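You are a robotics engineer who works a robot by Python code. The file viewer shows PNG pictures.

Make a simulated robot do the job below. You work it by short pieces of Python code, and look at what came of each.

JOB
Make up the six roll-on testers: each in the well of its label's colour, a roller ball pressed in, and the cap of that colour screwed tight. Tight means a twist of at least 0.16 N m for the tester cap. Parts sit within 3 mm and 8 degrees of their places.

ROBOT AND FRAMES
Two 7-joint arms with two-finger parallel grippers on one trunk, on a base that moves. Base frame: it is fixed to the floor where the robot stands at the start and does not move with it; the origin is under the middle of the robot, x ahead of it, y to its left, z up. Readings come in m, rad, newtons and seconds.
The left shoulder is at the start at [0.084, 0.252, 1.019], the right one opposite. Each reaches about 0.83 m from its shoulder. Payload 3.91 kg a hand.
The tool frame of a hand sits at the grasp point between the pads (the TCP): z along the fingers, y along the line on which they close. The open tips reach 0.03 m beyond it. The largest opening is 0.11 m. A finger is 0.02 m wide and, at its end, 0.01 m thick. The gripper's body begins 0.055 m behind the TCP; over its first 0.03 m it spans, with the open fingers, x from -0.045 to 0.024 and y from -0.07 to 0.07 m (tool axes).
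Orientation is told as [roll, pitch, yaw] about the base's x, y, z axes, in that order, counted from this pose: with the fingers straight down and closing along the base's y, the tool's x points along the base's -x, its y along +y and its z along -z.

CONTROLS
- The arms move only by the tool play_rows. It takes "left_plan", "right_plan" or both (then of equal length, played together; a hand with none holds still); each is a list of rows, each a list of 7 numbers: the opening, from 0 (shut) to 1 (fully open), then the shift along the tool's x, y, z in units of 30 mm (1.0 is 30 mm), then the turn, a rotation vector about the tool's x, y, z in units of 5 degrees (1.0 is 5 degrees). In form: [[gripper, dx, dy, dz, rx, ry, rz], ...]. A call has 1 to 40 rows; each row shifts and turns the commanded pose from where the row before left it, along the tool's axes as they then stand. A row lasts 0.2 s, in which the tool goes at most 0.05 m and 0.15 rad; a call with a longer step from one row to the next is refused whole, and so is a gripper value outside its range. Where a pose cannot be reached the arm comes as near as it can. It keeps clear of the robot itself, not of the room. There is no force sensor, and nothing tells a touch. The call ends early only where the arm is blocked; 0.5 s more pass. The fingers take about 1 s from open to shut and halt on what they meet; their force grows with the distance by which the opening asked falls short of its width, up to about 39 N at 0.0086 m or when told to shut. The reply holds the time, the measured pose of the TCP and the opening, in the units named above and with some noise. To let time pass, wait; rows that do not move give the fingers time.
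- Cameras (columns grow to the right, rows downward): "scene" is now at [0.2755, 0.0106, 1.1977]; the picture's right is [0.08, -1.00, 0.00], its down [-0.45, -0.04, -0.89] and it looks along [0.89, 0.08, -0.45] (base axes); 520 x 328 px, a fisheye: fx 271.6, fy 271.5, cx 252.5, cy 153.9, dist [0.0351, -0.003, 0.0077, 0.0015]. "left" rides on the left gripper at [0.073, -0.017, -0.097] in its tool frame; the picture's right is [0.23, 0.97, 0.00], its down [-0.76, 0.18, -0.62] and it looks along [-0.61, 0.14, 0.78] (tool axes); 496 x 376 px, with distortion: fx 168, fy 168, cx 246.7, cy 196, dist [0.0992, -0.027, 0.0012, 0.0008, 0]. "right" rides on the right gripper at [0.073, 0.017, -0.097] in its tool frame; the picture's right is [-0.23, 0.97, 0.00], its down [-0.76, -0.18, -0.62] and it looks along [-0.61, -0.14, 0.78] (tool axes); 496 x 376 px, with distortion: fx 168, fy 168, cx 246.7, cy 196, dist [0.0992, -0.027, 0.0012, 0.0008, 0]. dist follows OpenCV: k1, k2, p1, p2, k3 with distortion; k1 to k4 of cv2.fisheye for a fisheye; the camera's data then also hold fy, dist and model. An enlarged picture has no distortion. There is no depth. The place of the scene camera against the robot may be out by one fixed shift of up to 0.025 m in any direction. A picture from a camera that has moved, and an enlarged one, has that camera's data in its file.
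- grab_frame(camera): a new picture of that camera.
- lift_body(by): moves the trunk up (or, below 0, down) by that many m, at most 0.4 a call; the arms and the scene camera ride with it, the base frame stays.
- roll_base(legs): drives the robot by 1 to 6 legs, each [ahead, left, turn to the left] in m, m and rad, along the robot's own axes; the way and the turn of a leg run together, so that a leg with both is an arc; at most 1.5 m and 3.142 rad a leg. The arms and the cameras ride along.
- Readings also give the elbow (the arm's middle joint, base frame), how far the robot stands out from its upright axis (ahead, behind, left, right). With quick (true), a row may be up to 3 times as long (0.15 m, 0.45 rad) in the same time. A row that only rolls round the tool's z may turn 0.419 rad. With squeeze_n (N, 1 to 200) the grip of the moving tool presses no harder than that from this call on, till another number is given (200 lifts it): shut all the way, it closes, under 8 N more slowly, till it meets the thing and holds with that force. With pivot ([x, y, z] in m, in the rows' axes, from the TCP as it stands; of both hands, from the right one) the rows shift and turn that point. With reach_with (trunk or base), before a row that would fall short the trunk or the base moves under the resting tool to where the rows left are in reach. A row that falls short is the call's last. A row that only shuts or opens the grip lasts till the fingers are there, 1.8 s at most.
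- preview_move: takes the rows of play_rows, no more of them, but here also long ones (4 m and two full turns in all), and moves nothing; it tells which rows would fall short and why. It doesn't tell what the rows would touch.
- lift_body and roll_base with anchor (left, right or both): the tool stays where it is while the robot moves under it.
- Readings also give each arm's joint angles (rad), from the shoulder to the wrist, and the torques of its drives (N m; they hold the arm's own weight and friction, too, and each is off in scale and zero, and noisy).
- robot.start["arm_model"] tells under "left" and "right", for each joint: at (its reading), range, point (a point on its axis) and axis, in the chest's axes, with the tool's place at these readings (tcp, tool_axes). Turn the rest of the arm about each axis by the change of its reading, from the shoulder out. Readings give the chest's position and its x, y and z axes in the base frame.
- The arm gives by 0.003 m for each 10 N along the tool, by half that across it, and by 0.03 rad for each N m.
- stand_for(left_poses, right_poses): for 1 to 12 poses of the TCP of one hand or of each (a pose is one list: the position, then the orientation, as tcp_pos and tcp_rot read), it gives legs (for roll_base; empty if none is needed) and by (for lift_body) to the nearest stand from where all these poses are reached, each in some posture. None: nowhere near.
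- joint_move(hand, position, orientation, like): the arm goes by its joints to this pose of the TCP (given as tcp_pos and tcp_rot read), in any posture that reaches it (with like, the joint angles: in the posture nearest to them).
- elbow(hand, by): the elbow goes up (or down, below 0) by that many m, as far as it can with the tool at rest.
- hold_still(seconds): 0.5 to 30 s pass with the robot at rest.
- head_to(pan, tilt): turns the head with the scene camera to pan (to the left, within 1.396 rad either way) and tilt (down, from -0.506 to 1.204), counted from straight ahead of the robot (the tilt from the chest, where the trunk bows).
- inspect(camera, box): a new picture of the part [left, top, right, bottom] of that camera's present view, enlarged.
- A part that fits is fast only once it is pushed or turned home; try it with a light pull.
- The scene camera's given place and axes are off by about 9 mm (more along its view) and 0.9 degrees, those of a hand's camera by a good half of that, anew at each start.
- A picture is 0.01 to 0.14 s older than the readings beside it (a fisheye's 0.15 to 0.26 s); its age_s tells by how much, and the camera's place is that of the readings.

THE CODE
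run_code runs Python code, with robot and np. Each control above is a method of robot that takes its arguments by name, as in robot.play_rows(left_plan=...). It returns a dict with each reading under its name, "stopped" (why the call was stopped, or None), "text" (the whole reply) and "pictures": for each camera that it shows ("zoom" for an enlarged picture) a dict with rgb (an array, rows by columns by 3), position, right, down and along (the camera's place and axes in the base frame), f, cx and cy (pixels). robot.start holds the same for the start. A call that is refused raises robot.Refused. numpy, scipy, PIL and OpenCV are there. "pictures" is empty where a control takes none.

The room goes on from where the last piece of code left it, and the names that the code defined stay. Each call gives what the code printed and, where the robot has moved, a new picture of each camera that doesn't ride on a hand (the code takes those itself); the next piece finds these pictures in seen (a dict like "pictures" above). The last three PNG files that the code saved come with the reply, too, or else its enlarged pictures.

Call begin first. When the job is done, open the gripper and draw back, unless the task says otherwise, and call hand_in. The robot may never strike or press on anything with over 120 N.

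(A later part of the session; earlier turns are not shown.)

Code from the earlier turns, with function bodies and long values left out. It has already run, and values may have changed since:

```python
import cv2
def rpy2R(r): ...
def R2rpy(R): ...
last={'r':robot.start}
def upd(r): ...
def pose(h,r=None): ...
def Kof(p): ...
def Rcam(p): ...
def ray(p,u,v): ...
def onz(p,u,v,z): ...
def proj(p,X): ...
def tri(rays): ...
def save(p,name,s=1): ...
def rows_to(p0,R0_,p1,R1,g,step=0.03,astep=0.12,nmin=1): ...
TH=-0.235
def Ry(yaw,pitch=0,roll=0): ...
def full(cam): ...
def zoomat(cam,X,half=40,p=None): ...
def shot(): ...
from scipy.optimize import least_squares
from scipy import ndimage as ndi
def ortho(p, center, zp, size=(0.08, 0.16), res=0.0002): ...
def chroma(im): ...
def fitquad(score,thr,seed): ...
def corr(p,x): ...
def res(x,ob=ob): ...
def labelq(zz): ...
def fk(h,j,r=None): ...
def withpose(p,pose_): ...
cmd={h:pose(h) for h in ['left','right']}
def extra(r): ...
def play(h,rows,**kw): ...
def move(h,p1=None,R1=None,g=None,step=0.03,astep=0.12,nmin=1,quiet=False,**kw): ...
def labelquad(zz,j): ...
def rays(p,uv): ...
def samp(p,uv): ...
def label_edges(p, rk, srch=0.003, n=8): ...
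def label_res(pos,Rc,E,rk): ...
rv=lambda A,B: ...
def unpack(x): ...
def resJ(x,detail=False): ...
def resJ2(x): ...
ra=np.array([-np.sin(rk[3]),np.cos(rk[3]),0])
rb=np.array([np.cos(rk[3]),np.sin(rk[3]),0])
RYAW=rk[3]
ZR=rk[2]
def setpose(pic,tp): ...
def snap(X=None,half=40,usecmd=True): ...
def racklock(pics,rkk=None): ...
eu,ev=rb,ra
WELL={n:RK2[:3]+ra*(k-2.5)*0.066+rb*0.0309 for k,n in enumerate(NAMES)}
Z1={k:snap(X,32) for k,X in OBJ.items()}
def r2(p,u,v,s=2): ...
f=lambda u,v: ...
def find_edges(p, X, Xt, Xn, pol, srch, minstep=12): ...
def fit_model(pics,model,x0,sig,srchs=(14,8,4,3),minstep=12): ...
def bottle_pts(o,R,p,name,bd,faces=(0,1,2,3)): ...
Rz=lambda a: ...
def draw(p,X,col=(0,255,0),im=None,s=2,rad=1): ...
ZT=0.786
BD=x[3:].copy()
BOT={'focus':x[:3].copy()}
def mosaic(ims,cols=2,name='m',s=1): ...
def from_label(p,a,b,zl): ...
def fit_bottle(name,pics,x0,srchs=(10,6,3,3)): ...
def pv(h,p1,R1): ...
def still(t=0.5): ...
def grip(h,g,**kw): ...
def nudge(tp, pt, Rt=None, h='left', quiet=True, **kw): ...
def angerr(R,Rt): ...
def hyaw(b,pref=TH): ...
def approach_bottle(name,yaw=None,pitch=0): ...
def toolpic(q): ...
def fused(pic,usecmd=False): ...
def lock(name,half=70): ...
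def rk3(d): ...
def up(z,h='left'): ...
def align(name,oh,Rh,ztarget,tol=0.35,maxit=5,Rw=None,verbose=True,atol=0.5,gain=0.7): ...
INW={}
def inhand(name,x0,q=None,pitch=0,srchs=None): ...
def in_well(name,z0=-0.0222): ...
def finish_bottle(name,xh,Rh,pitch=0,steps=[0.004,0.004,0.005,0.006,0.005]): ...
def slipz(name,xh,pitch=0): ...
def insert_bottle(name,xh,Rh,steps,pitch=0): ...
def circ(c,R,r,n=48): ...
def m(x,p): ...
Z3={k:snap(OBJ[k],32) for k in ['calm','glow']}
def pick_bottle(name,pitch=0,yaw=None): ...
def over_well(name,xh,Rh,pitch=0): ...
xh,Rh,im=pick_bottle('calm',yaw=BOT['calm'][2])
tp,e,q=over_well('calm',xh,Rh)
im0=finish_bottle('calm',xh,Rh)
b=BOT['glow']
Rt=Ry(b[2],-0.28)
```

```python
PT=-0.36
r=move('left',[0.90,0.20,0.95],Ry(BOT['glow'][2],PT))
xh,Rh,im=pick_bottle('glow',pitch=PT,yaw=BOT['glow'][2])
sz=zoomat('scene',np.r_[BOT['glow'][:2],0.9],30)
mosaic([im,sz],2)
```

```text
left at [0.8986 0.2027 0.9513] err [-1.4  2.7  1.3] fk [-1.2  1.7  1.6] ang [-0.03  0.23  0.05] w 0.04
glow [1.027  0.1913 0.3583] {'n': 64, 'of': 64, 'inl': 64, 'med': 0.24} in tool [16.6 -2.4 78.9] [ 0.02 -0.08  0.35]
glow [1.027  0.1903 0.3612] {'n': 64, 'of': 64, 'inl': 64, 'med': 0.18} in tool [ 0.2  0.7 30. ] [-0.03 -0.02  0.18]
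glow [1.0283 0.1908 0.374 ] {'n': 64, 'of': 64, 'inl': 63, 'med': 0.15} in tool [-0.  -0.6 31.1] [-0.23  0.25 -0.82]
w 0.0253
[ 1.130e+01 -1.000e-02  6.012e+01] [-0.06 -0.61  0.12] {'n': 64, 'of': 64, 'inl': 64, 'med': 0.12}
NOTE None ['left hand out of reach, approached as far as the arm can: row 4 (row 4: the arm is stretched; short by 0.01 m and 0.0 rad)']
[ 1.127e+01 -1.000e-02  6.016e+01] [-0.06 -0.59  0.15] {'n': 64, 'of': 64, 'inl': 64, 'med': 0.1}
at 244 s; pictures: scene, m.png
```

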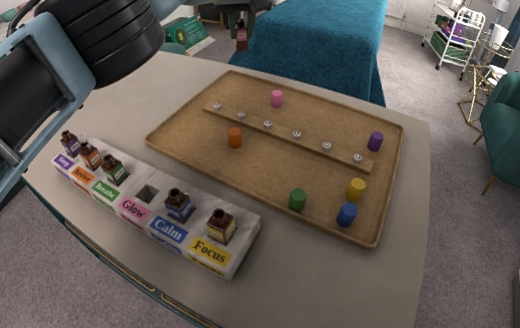

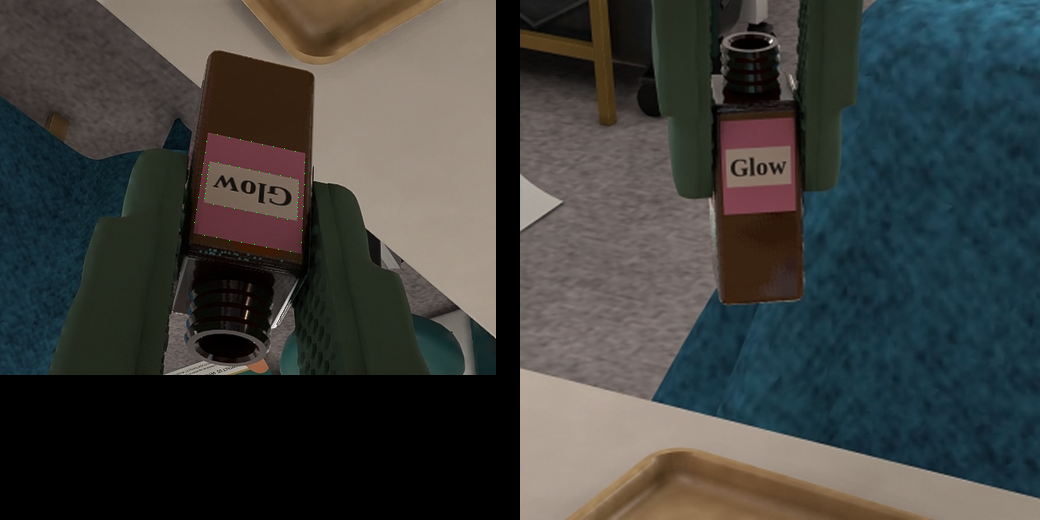

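```python
SP=np.array([0.815,0.228])
Rt=Rz(BOT['glow'][2])@Rh.T
def chk(s_):
    s,inf=slipz('glow',xh,PT); print(s_,'slip',round(s*1000,2),inf['inl'],last['r']['left_grip_width'],last['r']['clock']); return s
chk('start')
for f_ in [0.33,0.66,1.0]:
    r=move('left',np.r_[BOT['glow'][:2]*(1-f_)+SP*f_,0.87]-Rt@xh[:3],Rt,step=0.022,quiet=True); chk('shift')
Rt=Rz(0.1)@Rh.T
r=move('left',np.r_[SP,0.87]-Rt@xh[:3],Rt,astep=0.08,quiet=True); s=chk('turn')
r=move('left',np.r_[SP,ZT+0.012]-Rt@xh[:3],Rt,step=0.02,quiet=True); s=chk('down')
q=snap(); tp=q['tp']; print(tp[0]+tp[1]@(xh[:3]+Rh[:,2]*s),angerr(tp[1],Rt),r['left_joint torques'])
save(zoomat('scene',np.r_[SP,0.82],30),'s')
```

```text
start slip 0.01 32 0.0251 244.3
shift slip 0.06 32 0.0251 245.8
shift slip 0.05 32 0.0251 247.1
shift slip 0.07 32 0.0251 248.3
turn slip 0.05 32 0.0251 249.4
down slip 0.06 32 0.0251 250.5
[0.81549612 0.22798434 0.79935322] [ 0.27  0.02 -0.05] [16.7, 0.94, 7.57, 0.65, -0.33, 0.15, -0.21]
at 251 s; pictures: scene, s.png
```

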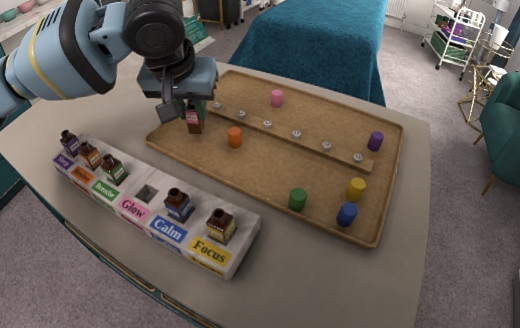

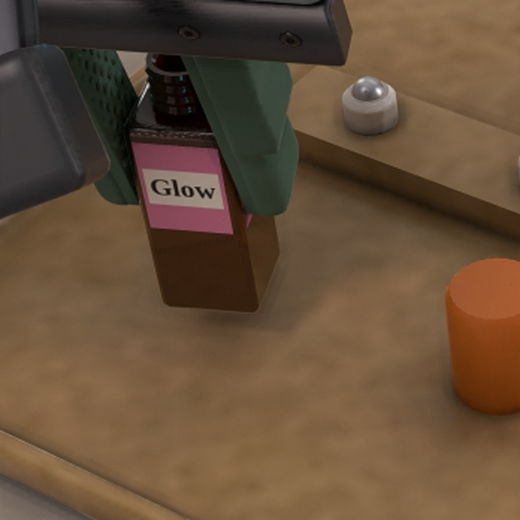

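```python
def Fz(r=None,h='left'):
    # torque -> rough force on the tool (base frame), from the change against a reference
    r=r or last['r']; return np.array(r[h+'_joint torques'])
for dz in [0.009,0.003,0.002]:
    r=move('left',cmd['left'][0]-[0,0,dz],step=0.004,quiet=True); tp=snap()['tp']; print((tp[0]+tp[1]@xh[:3]).round(4),r['left_joint torques'])
grip('left',0.05/0.11); still()
r=move('left',cmd['left'][0]+[0,0,0.075],step=0.015,quiet=True)
BOT['glow']=np.r_[SP,0.1]
r=move('left',np.r_[SP,0.93],Ry(0.1),quiet=True)
xh,Rh,im=pick_bottle('glow')
r=move('left',(cmd['left'][0]+np.r_[WELL['glow'][:2],0.947])/2,step=0.02,quiet=True)
tp,e,q=over_well('glow',xh,Rh)
mosaic([im,q],2)
```

```text
[0.8138 0.2284 0.7908] [16.57, 1.07, 7.65, 0.48, -0.42, 0.16, -0.18]
[0.8147 0.2281 0.7875] [16.36, 0.52, 7.49, 0.34, -0.4, 0.08, -0.14]
[0.8147 0.2285 0.786 ] [15.35, 1.16, 7.29, 0.69, -0.41, 0.28, -0.15]
glow [0.8147 0.2288 0.0985] {'n': 64, 'of': 64, 'inl': 64, 'med': 0.09} in tool [-1.1  0.7 80.1] [-0.08  0.01  0.1 ]
glow [0.8148 0.228  0.0991] {'n': 64, 'of': 64, 'inl': 64, 'med': 0.07} in tool [ 0.8 -1.1 31. ] [-0.05  0.01  0.11]
glow [0.8146 0.2277 0.0922] {'n': 64, 'of': 64, 'inl': 64, 'med': 0.16} in tool [ 0.1 -0.8 30.3] [ 0.4   0.12 -0.08]
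w 0.025
[-0.29 -0.07 62.13] [-0.02 -0.11 -0.11] {'n': 64, 'of': 64, 'inl': 64, 'med': 0.07}
[-3.000e-01 -3.000e-02  6.216e+01] [-0.1  -0.11 -0.14] {'n': 64, 'of': 64, 'inl': 64, 'med': 0.06}
slip in carry -2.6 {'n': 32, 'of': 32, 'inl': 32, 'med': 0.12} 0.025
lock {'d': array([ 0.68,  0.03, -0.06]), 'n': 84, 'rms': 0.017}
  err [-1.32  0.16  2.91] [ 0.24 -0.21 -0.03] 68 0.012
  err [-0.41 -0.32  0.66] [ 0.23 -0.15 -0.05] 65 0.013
at 268 s; pictures: scene, m.png
```

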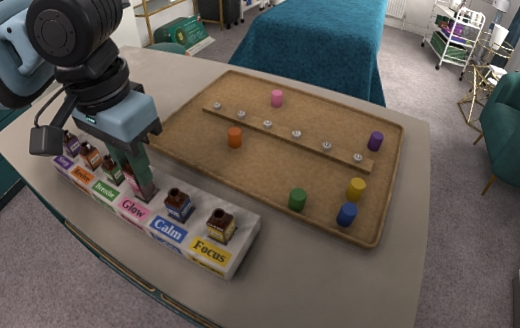

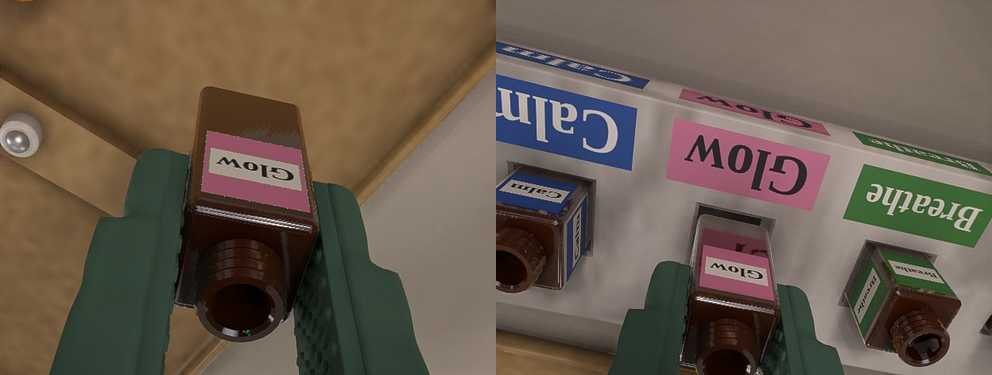

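```python
im0=finish_bottle('glow',xh,Rh)
up(0.93)
r=move('left',[0.80,0.075,0.92],Ry(TH),g=0.06/0.11); r=move('left',[0.80,0.075,0.885]); still()
V1=snap(); V1z=snap([0.84,0.05,0.805],32)
mosaic([im0,V1z],2); save(V1,'l',2)
```

```text
step 4.0 moved 4.3 bottom [-0.28 -0.76  0.86] slip 0.0 32 [12.56, -0.23, 6.09, -0.46]
 step 4.0 moved 2.95 bottom [ 0.7  -0.26 -2.09] slip -0.0 32 [12.34, -0.21, 5.91, -0.6]
 step 5.0 moved 4.86 bottom [-0.58 -0.04 -6.94] slip 0.01 32 [12.24, -0.37, 6.22, -1.02]
 step 6.0 moved 7.15 bottom [ -0.1    0.52 -14.08] slip 0.03 32 [12.65, 0.13, 6.3, -0.75]
 step 5.0 moved 4.91 bottom [  0.35   0.27 -19.01] slip 0.0 32 [12.4, -0.93, 6.12, -0.34]
 step 4.0 moved 2.65 bottom [  0.2   -0.57 -21.67] slip 0.0 32 [11.09, 0.09, 5.69, -0.12]
glow in well [  0.08  -0.51 -22.5 ] [ 0.03  0.15 -0.18] {'n': 64, 'of': 64, 'inl': 64, 'med': 0.05}
left at [0.7986 0.0777 0.9201] err [-1.4  2.7  0.1] fk [-1.1  1.3 -0.8] ang [ 0.3   0.28 -0.29] w 0.0603
left at [0.7983 0.075  0.885 ] err [-1.7  0.   0. ] fk [-1.7  1.6 -0.4] ang [ 0.14  0.08 -0.46] w 0.0603
at 278 s; pictures: scene, m.png, l.png
```

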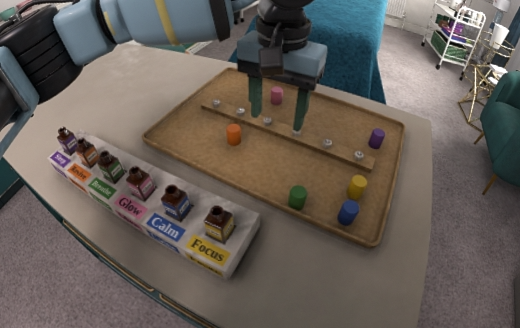

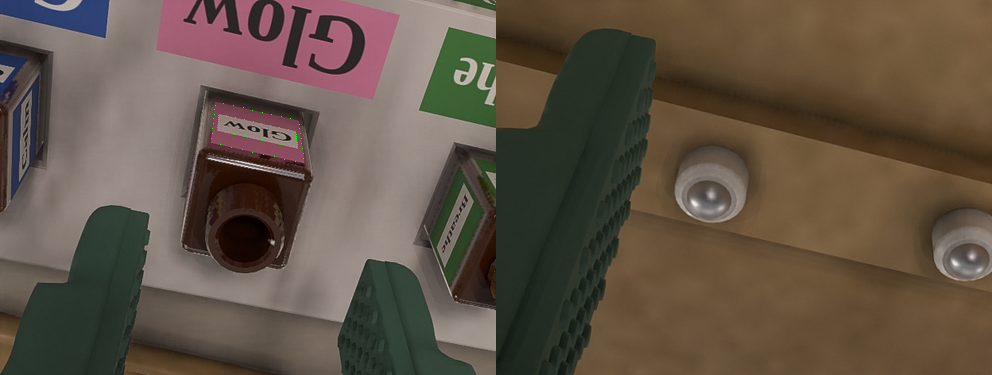

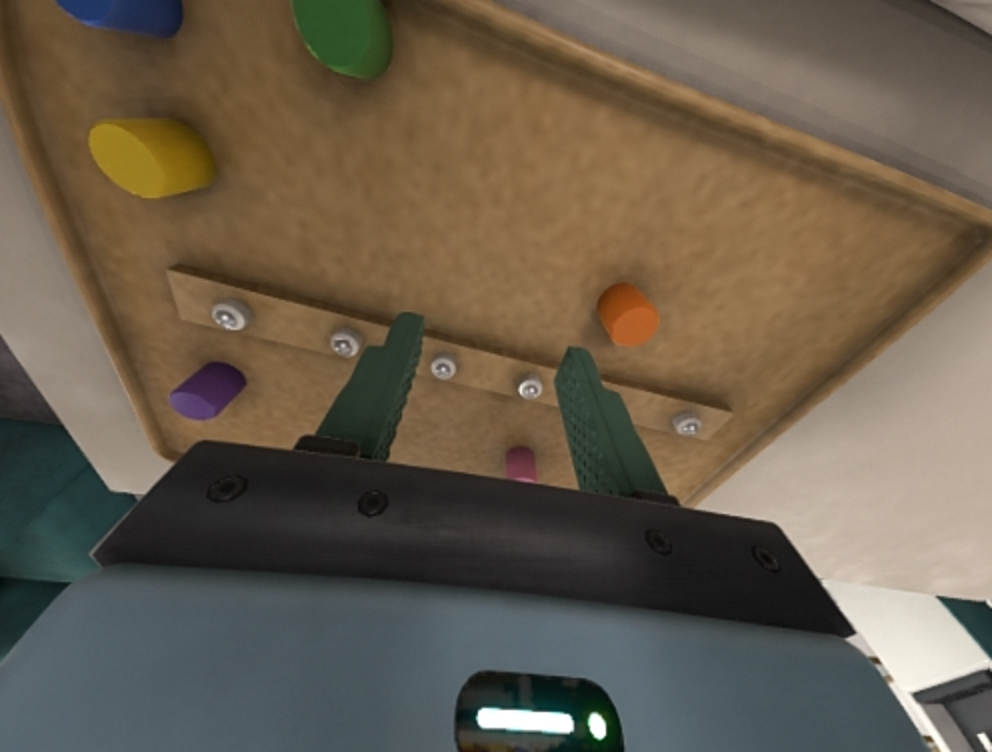

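```python
X,e=tri([ray(V1z,214,199),ray(Z1['roll'],221,202)]); print(X,e); RL=X.copy()
V1e=snap(onz(V1,86,140,0.797),32)
r=move('left',RL-eu*0.05+[0,0,0.055],Ry(TH,-0.6),g=0.08/0.11); still()
V2z=snap(RL,32); V2=snap()
r=move('left',RL+eu*0.04+[0,0,0.08],Ry(TH)); still()
V3z=snap(RL,32); V3=snap()
mosaic([V2z['rgb'][110:260,170:330],V3z['rgb'][110:260,170:330],V1z['rgb'][110:260,130:290]],3,s=3)
mosaic([V2,V3],2,'l',s=1.5)
```

```text
[0.84096385 0.04333712 0.80857549] [0.00013691898550279084, 0.00013691898550279743]
left at [0.7912 0.0564 0.8645] err [-1.3  0.8  0.9] fk [-0.2  1.7  1.5] ang [ 0.12 -0.09  0.04] w 0.0801
left at [0.8786 0.0324 0.8892] err [-1.1 -1.1  0.6] fk [-0.4  0.1  0.6] ang [ 0.08  0.1  -0.46] w 0.0801
at 282 s; pictures: scene, m.png, l.png
```

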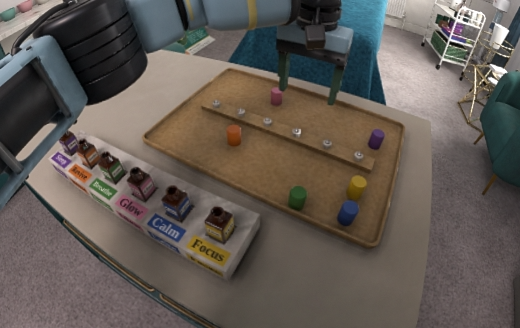

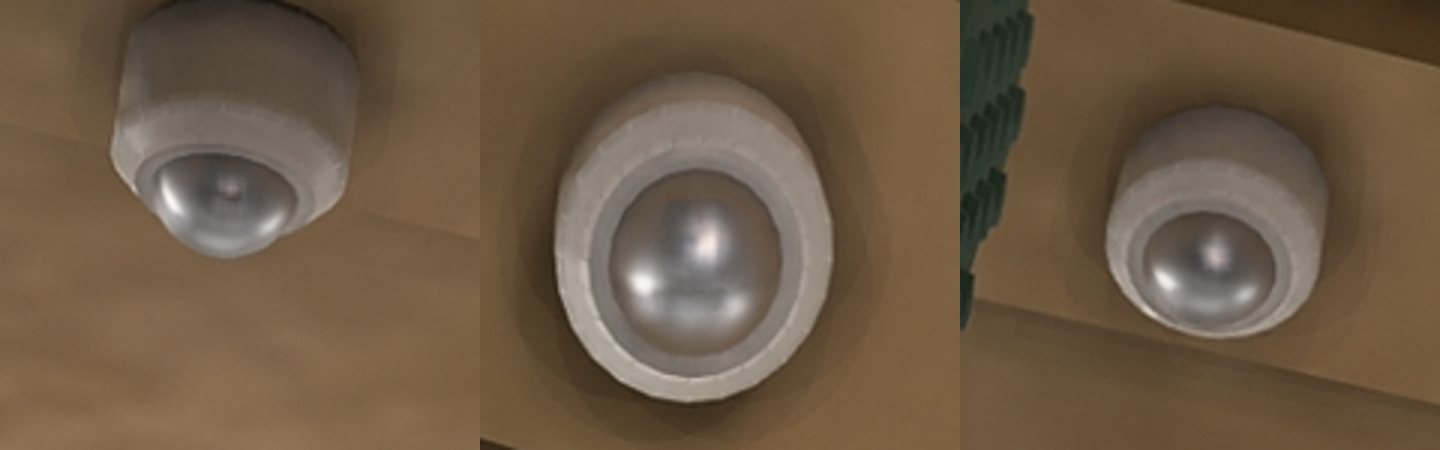

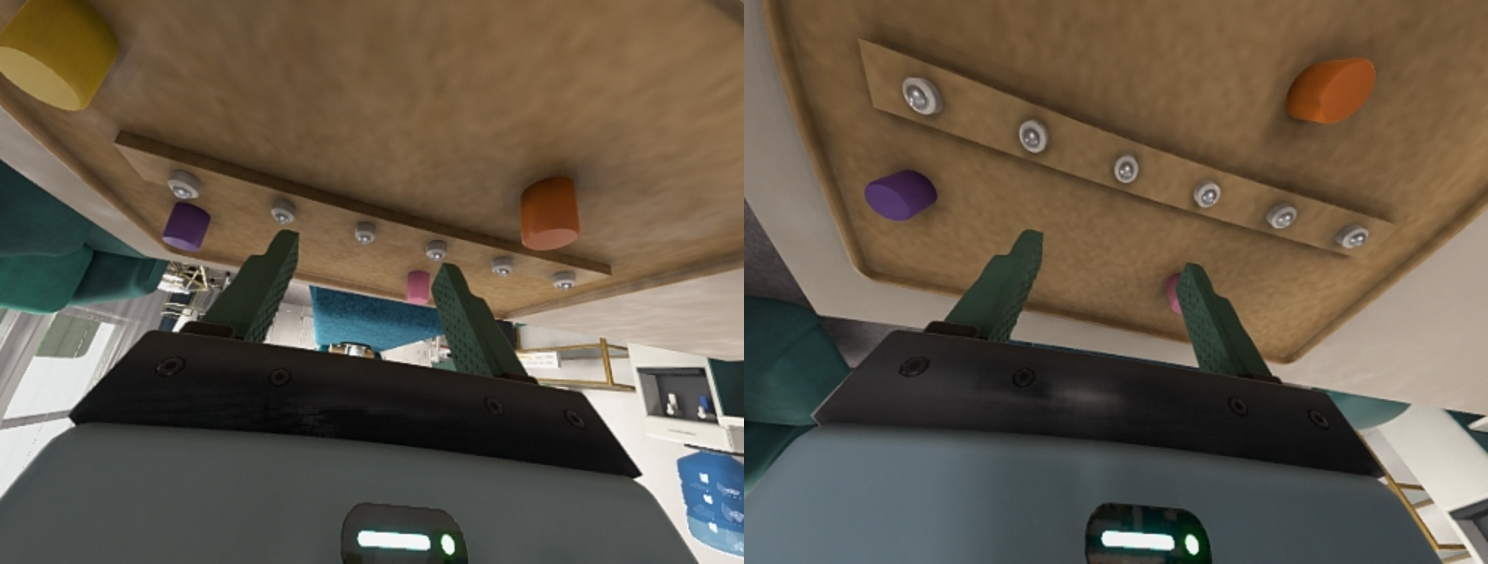

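```python
def cp(pts,ox,oy,dx=0): return [((u-dx+0.5)/3-0.5+ox,(v+0.5)/3-0.5+oy) for u,v in pts]
data=[(V2z,0,cp([(190,160),(225,152),(265,160)],170,110)),(V2z,1,cp([(137,178),(170,150),(220,143),(275,157),(308,195)],170,110)),(V2z,2,cp([(112,145),(150,107),(222,101),(300,120),(346,165)],170,110)),(V2z,3,cp([(135,15),(280,3),(330,27)],170,110)),
(V3z,0,cp([(697,169),(610,263),(783,263),(697,356)],170,110,480)),(V3z,1,cp([(697,150),(590,263),(799,263),(695,377)],170,110,480)),(V3z,2,cp([(697,101),(556,255),(833,255),(692,402)],170,110,480)),(V3z,3,cp([(695,71)],170,110,480)),
(V1z,0,cp([(1210,212),(1143,268),(1277,272)],130,110,960)),(V1z,1,cp([(1210,199),(1128,262),(1291,268)],130,110,960)),(V1z,2,cp([(1213,165),(1106,245),(1321,255)],130,110,960)),(V1z,3,cp([(1222,105)],130,110,960))]
vid={id(V2z):0,id(V3z):1,id(V1z):2}
def f(x):
    c=x[:2]; rs=[x[2],x[3],x[4],x[4]]; zs=[x[5],x[5],x[6],x[7]]; out=[]
    for p,k,pts in data:
        o=x[8+3*vid[id(p)]:11+3*vid[id(p)]]; pp=dict(p); pp['position']=p['position']+o
        for u,v in pts: out.append((np.linalg.norm(onz(pp,u,v,zs[k])[:2]-c)-rs[k])/0.0001)
    return np.r_[out,x[8:]/0.0005]
s=least_squares(f,np.r_[RL[:2],0.0045,0.0055,0.0075,0.808,0.806,0.800,np.zeros(9)],x_scale=1e-3); print((s.x*1000).round(2),np.abs(s.fun).max())
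o,w=ray(V2z,*cp([(226,257)],170,110)[0]); o=o+s.x[8:11]
for rr_ in [0.0047,0.005]:
    zz=np.linspace(0.80,0.815,1501); d=[np.linalg.norm(np.cross(np.r_[s.x[:2],z_]-o,w))-rr_ for z_ in zz]; k=np.nonzero(np.diff(np.sign(d)))[0]; print('ball r',rr_,'centre',zz[k])
print('strip corner',tri([r2(V2,114,144,1.5),r2(V3,859-744,40,1.5),r2(V1,167,271)]),tri([r2(V2,612,276,1.5),r2(V3,1394-744,223,1.5),r2(V1,733,412)]))
```

```text
[ 8.4394e+02  4.2090e+01  4.8000e+00  5.8200e+00  7.8200e+00  8.0405e+02
  8.0212e+02  7.9434e+02  2.1000e-01  3.1000e-01  1.2000e-01 -2.3000e-01
 -2.5000e-01 -3.0000e-02  2.0000e-02 -6.0000e-02 -9.0000e-02] 6.720426559478866
ball r 0.0047 centre [0.80342 0.81404]
ball r 0.005 centre [0.80308 0.81438]
strip corner (array([ 0.78519478, -0.09689998,  0.79350015]), [0.0005143709157833032, 0.0004029692735894395, 0.00011697970134196007]) (array([0.89071468, 0.24377285, 0.79474916]), [0.0010306467722842757, 0.0014642764170278997, 0.0004518995582204244])
at 282 s; pictures: none, as the robot has not moved
```

```python
ZS=0.7943
RD=dict(rc=0.0078,h1=0.0078,h2=0.0097,rt=0.0058,rb=0.0048)
def arc(o,R,p,r,z,a0,a1,n,pol,inward=False):
    # angles counted from the side that faces the camera
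    zax=R[:,2]; d=p['position']-o; e1=d-zax*(d@zax); e1/=np.linalg.norm(e1); e2=np.cross(zax,e1)
    a=np.radians(np.linspace(a0,a1,n))[:,None]; rad=np.cos(a)*e1+np.sin(a)*e2
    return o+zax*z+r*rad,-np.sin(a)*e1+np.cos(a)*e2,rad*(-1 if inward else 1),np.tile(np.array(pol,float),(n,1)),np.ones(n,bool)
def cat(L): return tuple(np.concatenate([l[i] for l in L]) for i in range(5))
def roller_pts(o,R,p,held=False):
    L=[arc(o,R,p,RD['rb'],RD['h2'],-95,95,24,(1,1,1))]
    L.append(arc(o,R,p,RD['rc'],0,-60,60,20,(-15,-30,-47)))
    L.append(arc(o,R,p,RD['rc'],RD['h1'],115,150,8,(-15,-30,-47))); L.append(arc(o,R,p,RD['rc'],RD['h1'],-150,-115,8,(-15,-30,-47)))
    return cat(L)
def fit_roller(q,xy,srchs=(14,6,3)):
    m=lambda x,p: roller_pts(np.r_[x,ZS],np.eye(3),p)
    x,info=fit_model([q],m,xy,[.003,.003],srchs=srchs,minstep=6); return x,info,draw(q,m(x,q)[0],s=2,rad=1)
x,info,im=fit_roller(V1z,s.x[:2]); print(x,info)
ROL=[onz(V3,(u-744+.5)/1.5-.5,(v+.5)/1.5-.5,0.804)[:2] for u,v in [(917,96),(1032,137),(1127,170),(1209,196),(1283,218),(1357,238)]]; print(np.round(ROL,4))
SYAW=np.arctan2(-(ROL[5]-ROL[0])[0],(ROL[5]-ROL[0])[1]); print(SYAW)
def approach_roller(i,tipgap=0.004):
    Rt=Ry(SYAW); xy=ROL[i]
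    r=move('left',np.r_[xy,ZS+0.03+0.045],Rt,g=0.03/0.11,quiet=True); assert not r['bad']
    r=move('left',np.r_[xy,ZS+0.03+0.025],Rt,quiet=True)
    q=snap(np.r_[xy,ZS+0.005],32); xy,info,im=fit_roller(q,xy,(22,12,6,3)); print(' far',xy.round(4),info); assert info['inl']>35
    r=nudge(q['tp'],np.r_[xy,ZS+0.03+tipgap],Rt,step=0.01)
    for it in range(4):
        q=snap(np.r_[xy,ZS+0.005],32); xy,info,im=fit_roller(q,xy); tp=q['tp']; d=tp[1].T@(np.r_[xy,ZS]-tp[0])
        print(' in tool',(d*1000).round(2),angerr(tp[1],Rt),info,last['r']['left_joint torques'][:4])
        if np.abs(d[:2]).max()<0.0006 or it==3: break
        move('left',cmd['left'][0]+0.8*(tp[1]@np.r_[d[:2],0]),quiet=True)
    ROL[i]=xy; return d,im
d,im=approach_roller(2)
sz=zoomat('scene',np.r_[ROL[2],0.81],27); mosaic([im[150:650,250:750],sz],2)
```

```text
[0.84391822 0.04205429] {'n': 60, 'of': 60, 'inl': 42, 'med': 0.29}
[[ 0.8077 -0.0722]
 [ 0.8256 -0.0149]
 [ 0.8438  0.0426]
 [ 0.8617  0.0995]
 [ 0.8794  0.1551]
 [ 0.8971  0.2135]]
-0.30314135384702307
 far [0.8438 0.0427] {'n': 60, 'of': 60, 'inl': 44, 'med': 0.42}
 in tool [-1.58  0.14 34.69] [0.06 0.02 0.18] {'n': 59, 'of': 60, 'inl': 49, 'med': 0.35} [22.79, -0.53, 6.71, 0.19]
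 in tool [-0.8  -0.77 34.99] [-0.02 -0.01  0.11] {'n': 58, 'of': 60, 'inl': 50, 'med': 0.25} [22.35, -1.4, 6.18, 0.1]
 in tool [ 0.68 -0.71 33.57] [0.04 0.   0.12] {'n': 59, 'of': 60, 'inl': 38, 'med': 0.56} [22.8, -1.51, 6.59, 0.18]
 in tool [ 0.97 -0.36 33.62] [ 0.04 -0.    0.12] {'n': 59, 'of': 60, 'inl': 39, 'med': 0.64} [22.8, -0.9, 6.5, 0.51]
at 287 s; pictures: scene, m.png
```

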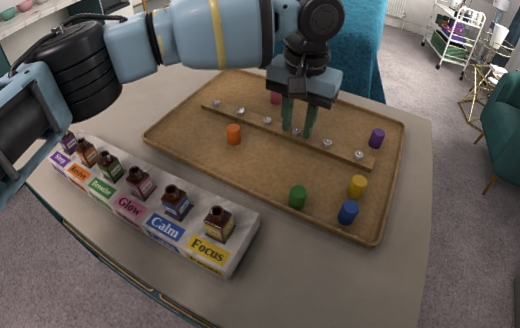

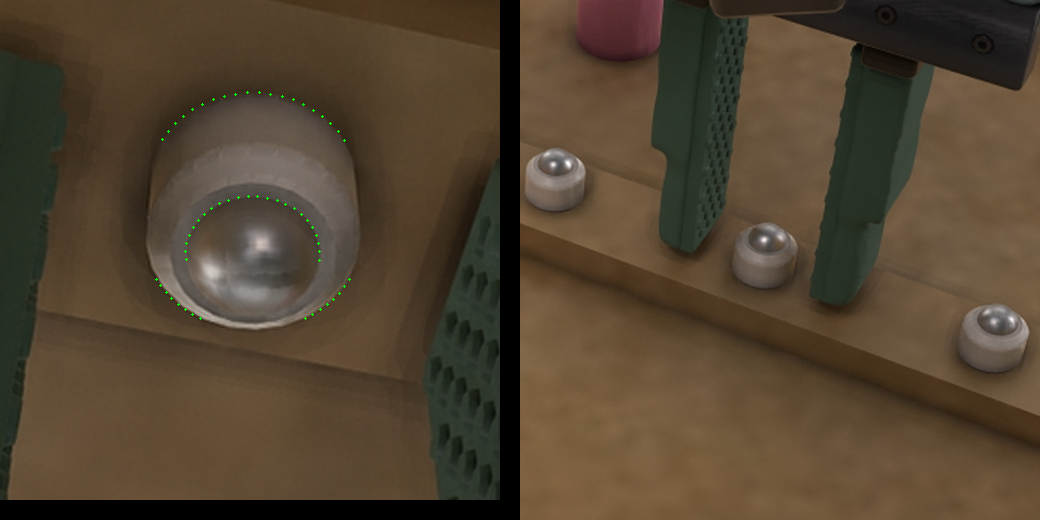

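```python
RBt=np.diag([-1.,1,-1])
def roller_tool(x0,sig=(.002,.002,.003),srchs=(8,5,3)):
    tp=pose('left'); t=toolpic(snap(tp[0]+tp[1]@[0,0,0.028],32))
    m=lambda x,p: roller_pts(x,RBt,p)
    x,info=fit_model([t],m,x0,sig,srchs=srchs,minstep=6); return x,info,t
x=d.copy(); logs=[]
for k in range(6):
    r=move('left',cmd['left'][0]-[0,0,0.001],quiet=True)
    x,info,t=roller_tool(x-[0,0,0.0007]); logs.append(t)
    print((x*1000).round(2),info,r['left_tcp_pos'],r['left_joint torques'][:4])
    if r['left_joint torques'][0]<19.5: break
mosaic([draw(t,roller_pts(x,RBt,t)[0])[150:650,250:750],zoomat('scene',np.r_[ROL[2],0.81],27)],2)
```

```text
[-0.62  0.41 34.92] {'n': 59, 'of': 60, 'inl': 50, 'med': 0.34} [0.8428, 0.0419, 0.8268] [22.46, -0.35, 6.32, 0.73]
[-1.100e-01 -1.000e-02  3.421e+01] {'n': 59, 'of': 60, 'inl': 52, 'med': 0.32} [0.8438, 0.0427, 0.8273] [22.43, -0.48, 6.26, 0.41]
[-0.15  0.08 33.12] {'n': 60, 'of': 60, 'inl': 50, 'med': 0.33} [0.845, 0.0431, 0.8267] [22.43, -0.89, 6.35, 0.28]
[-0.33  0.11 32.49] {'n': 59, 'of': 60, 'inl': 49, 'med': 0.43} [0.8436, 0.043, 0.8248] [22.16, -1.03, 6.33, 0.28]
[-0.17  0.08 31.09] {'n': 59, 'of': 60, 'inl': 47, 'med': 0.4} [0.8439, 0.041, 0.8242] [22.69, -1.24, 6.17, 0.2]
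[-0.24  0.08 30.82] {'n': 60, 'of': 60, 'inl': 52, 'med': 0.44} [0.8439, 0.0409, 0.8242] [20.91, -1.08, 6.05, 0.35]
at 290 s; pictures: scene, m.png
```

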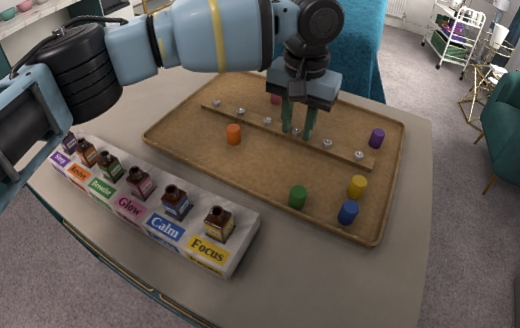

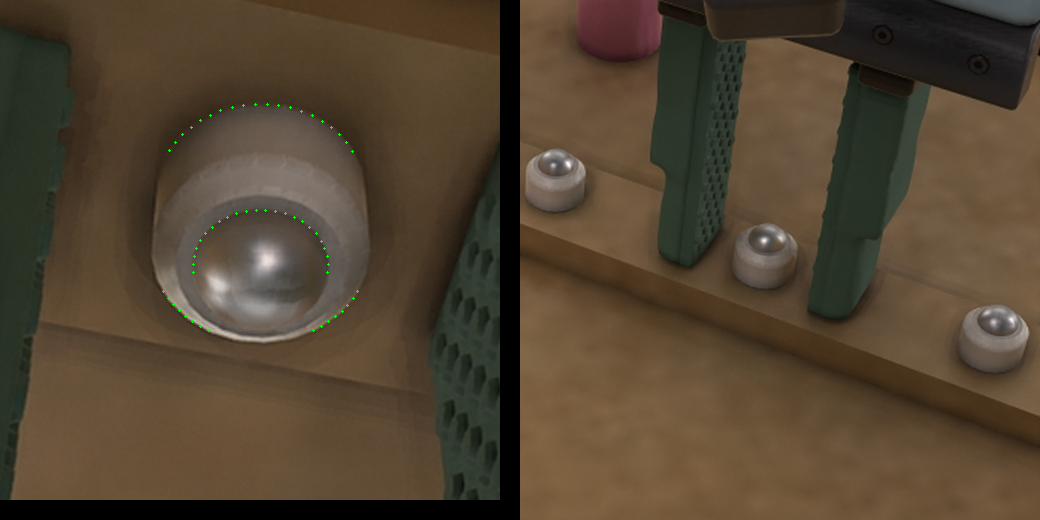

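```python
for k in RD: RD[k]*=0.994
r=move('left',cmd['left'][0]+[0,0,0.0012],quiet=True)
x,info,t=roller_tool(x); print((x*1000).round(2),info,r['left_joint torques'][:4])
print(grip('left',0,squeeze_n=25)); r=still(); print(r['left_grip_width'])
x,info,t0=roller_tool(x,srchs=(4,3)); print((x*1000).round(2),info,r['left_joint torques'][:4])
r=move('left',cmd['left'][0]+[0,0,0.015],step=0.004,quiet=True); print(r['left_joint torques'][:4])
r=move('left',cmd['left'][0]+[0,0,0.015],step=0.01,quiet=True)
xr,info,t=roller_tool(x,srchs=(4,3)); print((xr*1000).round(2),info,r['left_grip_width'])
mosaic([draw(t,roller_pts(xr,RBt,t)[0])[150:650,250:750],zoomat('scene',np.r_[ROL[2],0.82],27)],2)
```

```text
[-0.27 -0.3  30.39] {'n': 60, 'of': 60, 'inl': 54, 'med': 0.47} [21.9, -0.65, 6.24, 0.31]
0.0141
0.0141
[-0.29  0.03 29.87] {'n': 47, 'of': 60, 'inl': 31, 'med': 0.46} [22.43, -1.09, 5.94, 0.27]
[22.71, -1.09, 6.4, -0.16]
[ 0.52 -0.23 28.74] {'n': 45, 'of': 60, 'inl': 22, 'med': 0.86} 0.0141
at 294 s; pictures: scene, m.png
```

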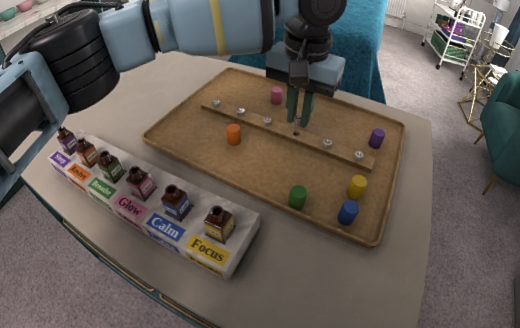

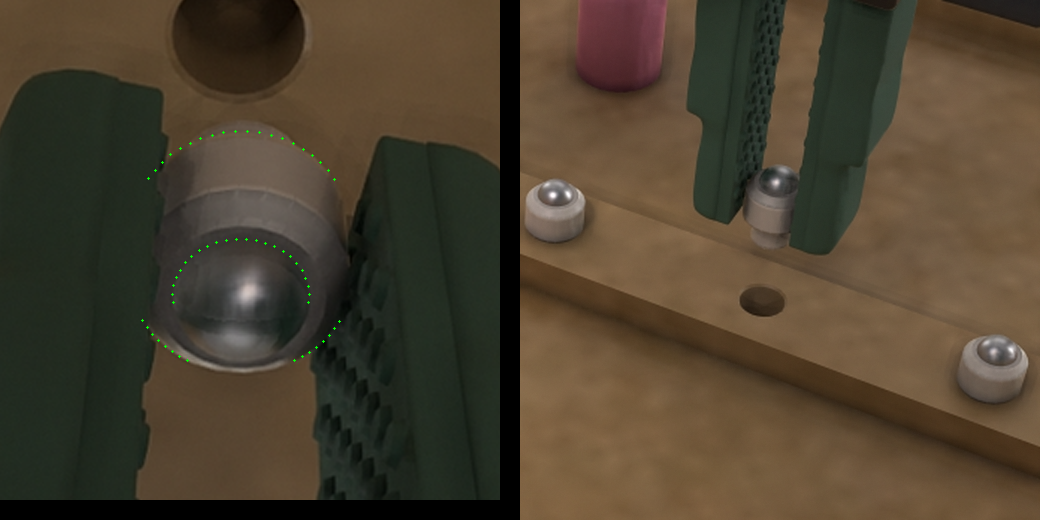

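```python
def roller_all(o,R,p):
    z=(0,0,0)
    return cat([arc(o,R,p,RD['rb'],RD['h2'],-100,100,24,z),arc(o,R,p,RD['rt'],RD['h2'],-100,100,24,z),arc(o,R,p,RD['rc'],RD['h1'],-60,60,20,z),arc(o,R,p,RD['rc'],RD['h1'],135,225,14,z),arc(o,R,p,RD['rc'],0,-60,60,14,z)])
def gradimg(p,sg=1.0):
    f=np.log(p['rgb'].astype(np.float32)+12)
    return [np.stack([ndi.gaussian_filter(f[...,c],sg,order=o) for c in range(3)],-1) for o in [(0,1),(1,0)]]
def escore(p,gi,pts,clip=0.05):
    X,Xt=pts[:2]; uv=proj(p,X); t=proj(p,X+Xt*2e-4)-uv; t/=np.linalg.norm(t,axis=1)[:,None]
    m=uv.astype(np.float32)[None]; gx=cv2.remap(gi[0],m[...,0],m[...,1],cv2.INTER_LINEAR)[0]; gy=cv2.remap(gi[1],m[...,0],m[...,1],cv2.INTER_LINEAR)[0]
    gn=np.linalg.norm(gx*t[:,1:2]-gy*t[:,0:1],axis=1); gt=np.linalg.norm(gx*t[:,0:1]+gy*t[:,1:2],axis=1)
    return float(np.mean(np.tanh(np.clip(gn-gt,0,None)/clip)))
from scipy.optimize import minimize
def roller_search(t,x0,zr=(-0.003,0.005),free=False):
    gi=gradimg(t); zs=np.arange(zr[0],zr[1],0.0001); best=(-1,None)
    for dy in [-0.0003,-0.00015,0,0.00015,0.0003]:
        for dz in zs:
            x=np.array([x0[0],dy,x0[2]+dz]); s=escore(t,gi,roller_all(x,RBt,t))
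            if s>best[0]: best=(s,x)
    s3=minimize(lambda y:-escore(t,gi,roller_all(best[1]+np.array([y[0]-0.55*y[2],y[1],y[2]])*1e-3,RBt,t)),np.zeros(3),method='Nelder-Mead',options=dict(initial_simplex=np.r_[np.zeros((1,3)),np.diag([.1,.1,.8])],xatol=0.01,fatol=1e-4))
    y=s3.x; x3=best[1]+np.array([y[0]-0.55*y[2],y[1],y[2]])*1e-3
    print(' roller z-only',(best[1]*1000).round(2),round(best[0],2),'free',(x3*1000).round(2),round(-s3.fun,2))
    return best[1]
def rpic():
    tp=pose('left'); return toolpic(snap(tp[0]+tp[1]@[0,0,0.028],32))
def rdraw(t,x): return draw(t,roller_all(x,RBt,t)[0])[150:650,250:750]
xg=np.array([-0.00027,0,0.0304])
x0_=roller_search(t0,xg); x1=roller_search(t,xg)
up(0.925)
ZM=ZR-0.0223+0.068
r=move('left',(cmd['left'][0]+np.r_[WELL['revive'][:2],0.925])/2,step=0.02,quiet=True); x2=roller_search(rpic(),xg)
r=move('left',np.r_[WELL['revive'][:2],0.925],Ry(RYAW),step=0.02); t3=rpic(); x3=roller_search(t3,xg); print(ZM)
mosaic([rdraw(t0,x0_),rdraw(t,x1),rdraw(t3,x3)],3)
```

```text
roller z-only [-0.27  0.   30.1 ] 0.79 free [ 0.04 -0.04 29.57] 0.79
 roller z-only [-0.27  0.   29.9 ] 0.65 free [-0.23  0.05 29.85] 0.66
 roller z-only [-0.27  0.   30.4 ] 0.74 free [-2.600e-01  1.000e-02  3.037e+01] 0.75
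left at [0.6785 0.3732 0.9259] err [0.1 2.7 0.9] fk [1.6 2.3 0.4] ang [ 0.14  0.08 -0.26] w 0.0141
 roller z-only [-0.27  0.   30.3 ] 0.72 free [-0.25  0.08 30.27] 0.73
0.8648768049257158
at 299 s; pictures: scene, m.png
```

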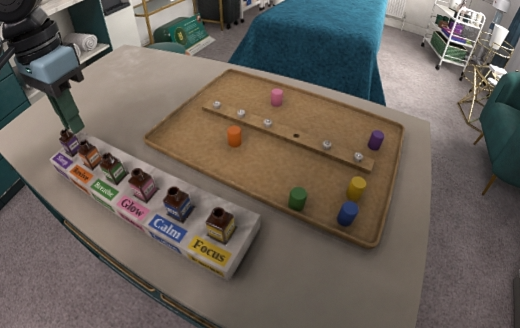

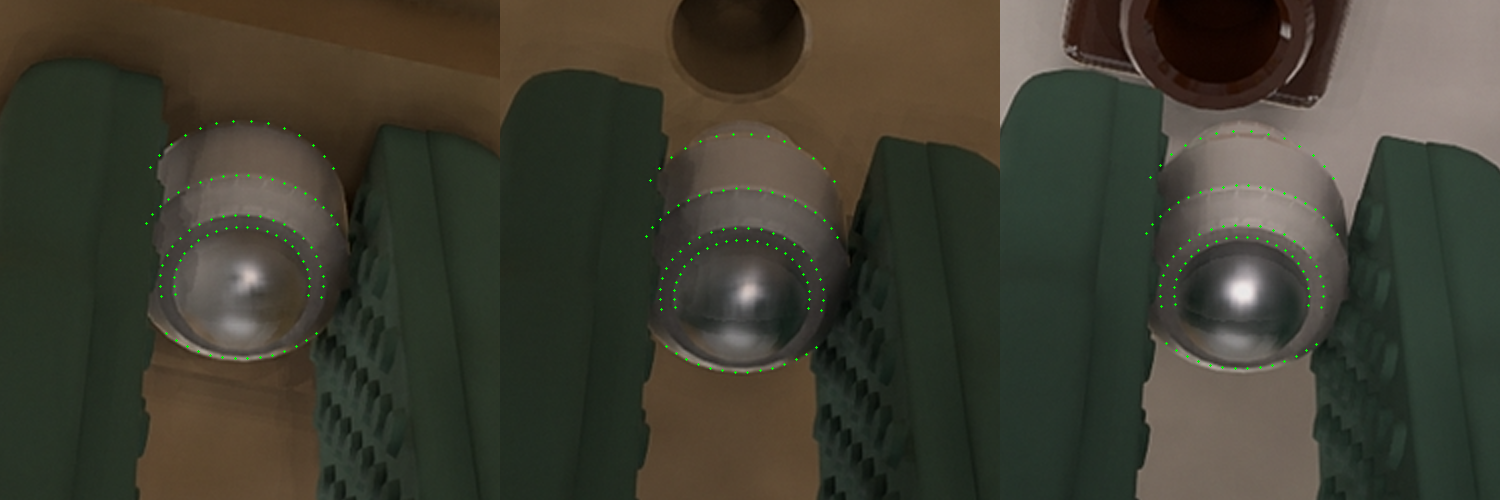

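```python
def mouth_pts(c,p):
    z=(0,0,0); return cat([arc(c,np.eye(3),p,0.00615,0,-175,175,36,z),arc(c,np.eye(3),p,0.00775,0,-175,175,36,z)])
def find_mouth(name):
    tp,info,q=lock(name); q2=setpose(snap(np.r_[WELL[name][:2],ZM-0.005],32),tp); gi=gradimg(q2)
    c0=np.r_[WELL[name][:2],ZM]; g=np.arange(-0.0012,0.00121,0.0001)
    S=np.array([[escore(q2,gi,mouth_pts(c0+a*rb+b*ra,q2),0.1) for b in g] for a in g]); i,j=np.unravel_index(S.argmax(),S.shape)
    c=c0+g[i]*rb+g[j]*ra; print(name,'mouth',rk3(c-c0),round(S.max(),2),'label fit',(INW.get(name,np.zeros(3))[:3]*1000).round(2))
    return c,draw(q2,mouth_pts(c,q2)[0])[125:625,250:750]
def align2(name,oh,tgt,tol=0.35,maxit=7,Rt=None):
    Rt=Ry(RYAW) if Rt is None else Rt
    for it in range(maxit+1):
        tp,info,q=lock(name); d=tp[0]+tp[1]@oh-tgt; e=rk3(d); a=angerr(tp[1],Rt)
        print('  err',e,a,info['n'],info['rms'])
        if (np.abs(e[:2]).max()<tol and abs(e[2])<1 and np.abs(a).max()<0.6) or it==maxit: break
        if np.abs(a).max()<0.6: move('left',cmd['left'][0]-d*(0.7 if np.linalg.norm(d)<0.0015 else 0.95),quiet=True,step=0.01)
        else: nudge(tp,tgt-Rt@oh,Rt,step=0.01)
    return tp,e,q
MO={}
MO['revive'],im=find_mouth('revive')
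tp,e,q=align2('revive',x3,MO['revive']+[0,0,0.0095])
t=rpic(); sz=zoomat('scene',MO['revive'],24)
mosaic([im,rdraw(t,x3),sz],3)
```

```text
revive mouth [ 0.3 -0.4  0. ] 0.74 label fit [  0.07  -0.47 -22.62]
  err [ 0.1   2.22 21.57] [ 0.1   0.12 -0.24] 78 0.016
  err [-0.13  0.02  0.55] [ 0.17  0.08 -0.22] 72 0.01
at 300 s; pictures: scene, m.png
```

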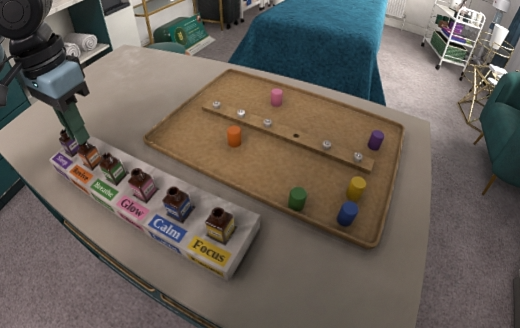

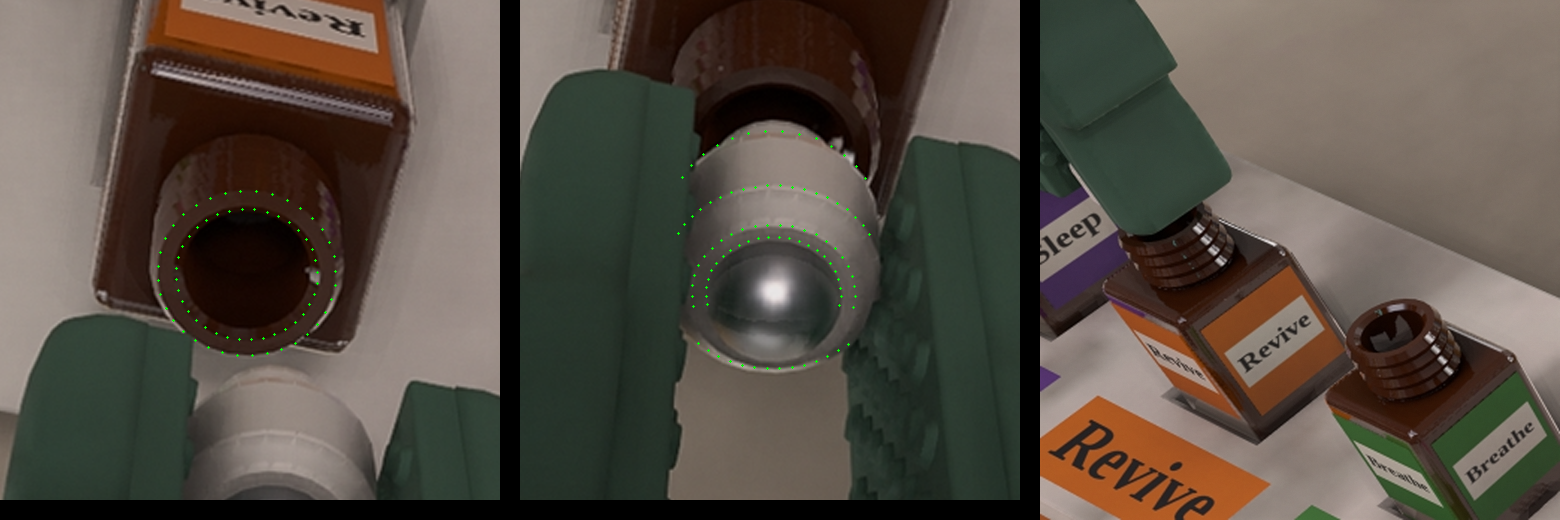

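```python
def jac(h='left',r=None):
    r=r or last['r']; j=np.array(r[h+'_joint angles'],float); p0,R0_=fk(h,j,r); J=np.zeros((6,7))
    for k in range(7):
        jj=j.copy(); jj[k]+=1e-5; p,R=fk(h,jj,r); J[:3,k]=(p-p0)/1e-5; J[3:,k]=rv(R,R0_)/1e-5
    return J
def tq(): return np.array(last['r']['left_joint torques'])
def fz(t0_):
    a=jac()[2]; w=1/np.array([.3,.4,.25,.3,.06,.07,.03])**2; return float(-(a*w)@(tq()-t0_)/((a*w)@a))
def descend(name,oh,c,steps,t0_,fmax,track=None,lat=0.5):
    for dz in steps:
        tp,info,q=lock(name); e=tp[0]+tp[1]@oh-c
        r=move('left',cmd['left'][0]+np.r_[-lat*e[:2],-dz],step=0.003,quiet=True)
        tp2,info,q=lock(name)
        if track: oh=track(oh)
        e2=tp2[0]+tp2[1]@oh-c; F=fz(t0_)
        print(' step',round(dz*1000,1),'moved',round((tp[0][2]-tp2[0][2])*1000,2),'at',rk3(e2),'F',round(F,1),angerr(tp2[1],cmd['left'][1]),'j7',tq()[6])
        if F>fmax or r['bad']: break
    return e2,oh,F
T0=np.mean([(still(),tq())[1] for _ in range(2)],0)
trk=lambda oh: roller_search(rpic(),oh,(-0.003,0.002))
e,xr,F=descend('revive',x3,MO['revive'],[0.003,0.002,0.002,0.002,0.002,0.002],T0,12,trk)
t=rpic(); sz=zoomat('scene',MO['revive'],24)
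mosaic([rdraw(t,xr),sz],2)
```

```text
roller z-only [-0.27  0.   30.3 ] 0.71 free [-1.500e-01 -1.000e-02  3.012e+01] 0.72
 step 3.0 moved 1.73 at [-0.2  -0.15  8.74] F 0.6 [ 0.13  0.05 -0.22] j7 -0.19
 roller z-only [-0.27  0.   30.3 ] 0.75 free [-0.19 -0.   30.13] 0.76
 step 2.0 moved 1.84 at [0.05 0.02 6.9 ] F -0.3 [ 0.1   0.13 -0.23] j7 -0.19
 roller z-only [-0.27  0.   30.3 ] 0.76 free [-2.300e-01  1.000e-02  3.029e+01] 0.77
 step 2.0 moved 1.91 at [0.57 0.15 4.98] F 0.0 [ 0.17  0.16 -0.22] j7 -0.19
 roller z-only [-0.27  0.   30.4 ] 0.76 free [-1.600e-01 -2.000e-02  3.018e+01] 0.77
 step 2.0 moved 2.03 at [-0.45 -0.16  2.85] F 0.1 [ 0.14  0.08 -0.23] j7 -0.2
 roller z-only [-0.27  0.   30.2 ] 0.76 free [-2.300e-01  1.000e-02  3.019e+01] 0.77
 step 2.0 moved 2.54 at [-0.05 -0.02  0.51] F 0.9 [ 0.18  0.11 -0.22] j7 -0.19
 roller z-only [-0.27  0.   30.3 ] 0.75 free [-1.60e-01  1.00e-02  3.01e+01] 0.76
 step 2.0 moved 0.44 at [-0.03 -0.14 -0.04] F 6.1 [ 0.16  0.01 -0.21] j7 -0.17
at 305 s; pictures: scene, m.png
```

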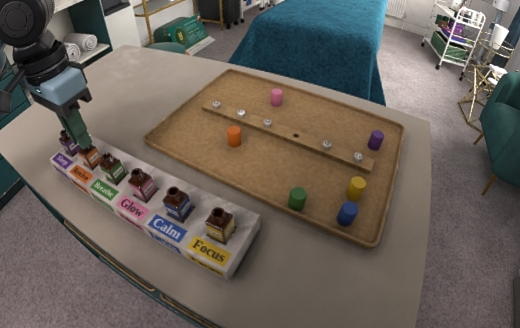

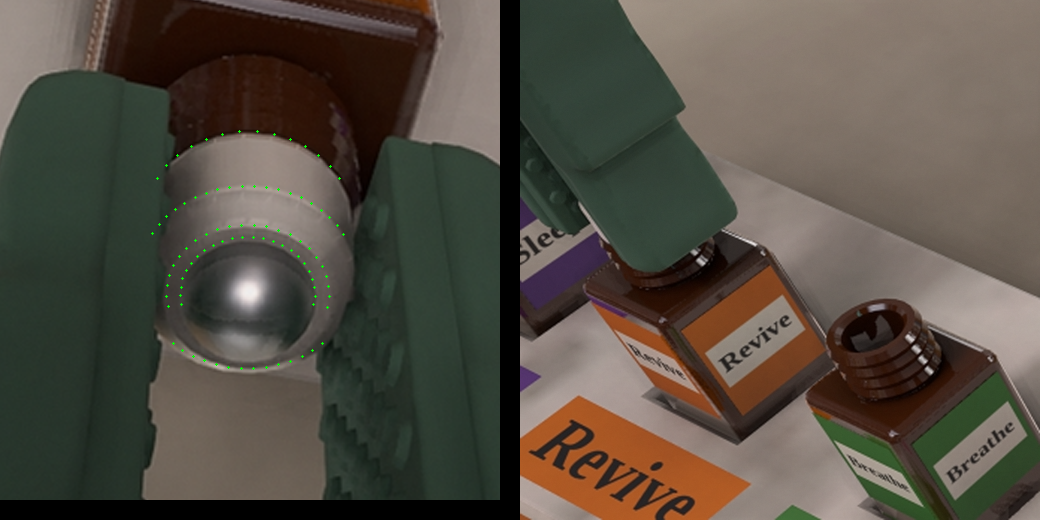

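```python
e,xr,F=descend('revive',xr,MO['revive'],[0.0015,0.0015,0.0015],T0,19,trk,lat=0)
r=still(); print(fz(T0))
tp,info,q=lock('revive'); gap=cmd['left'][0][2]-tp[0][2]; print(gap)
r=move('left',cmd['left'][0]+[0,0,-gap+0.004],step=0.003,quiet=True)
tp,info,q=lock('revive'); xr=trk(xr); print('roller',rk3(tp[0]+tp[1]@xr-MO['revive']),fz(T0))
x,im=in_well('revive',-0.020)
mosaic([im,rdraw(rpic(),xr),zoomat('scene',MO['revive'],24)],3)
```

```text
roller z-only [-0.27  0.   30.2 ] 0.75 free [-1.600e-01  2.000e-02  3.007e+01] 0.77
 step 1.5 moved -0.17 at [-0.19 -0.13  0.24] F 7.5 [ 0.15  0.01 -0.2 ] j7 -0.16
 roller z-only [-0.27  0.   30.3 ] 0.77 free [-0.23  0.04 30.26] 0.78
 step 1.5 moved -0.08 at [-0.13 -0.36  0.22] F 11.7 [ 0.2  -0.04 -0.2 ] j7 -0.19
 roller z-only [-0.27  0.   30.3 ] 0.76 free [-0.21  0.04 30.23] 0.77
 step 1.5 moved 0.03 at [-0.18 -0.22  0.18] F 13.3 [ 0.13 -0.09 -0.2 ] j7 -0.21
12.560598080845505
-0.008315050058524842
 roller z-only [-0.27  0.   30.3 ] 0.76 free [-0.31  0.04 30.34] 0.77
roller [ 0.22 -0.46  5.24] -2.2813757919419406
revive in well [ -0.68  -0.97 -18.23] [-0.18  1.69 -0.38] {'n': 64, 'of': 64, 'inl': 54, 'med': 0.38}
at 308 s; pictures: scene, m.png
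```

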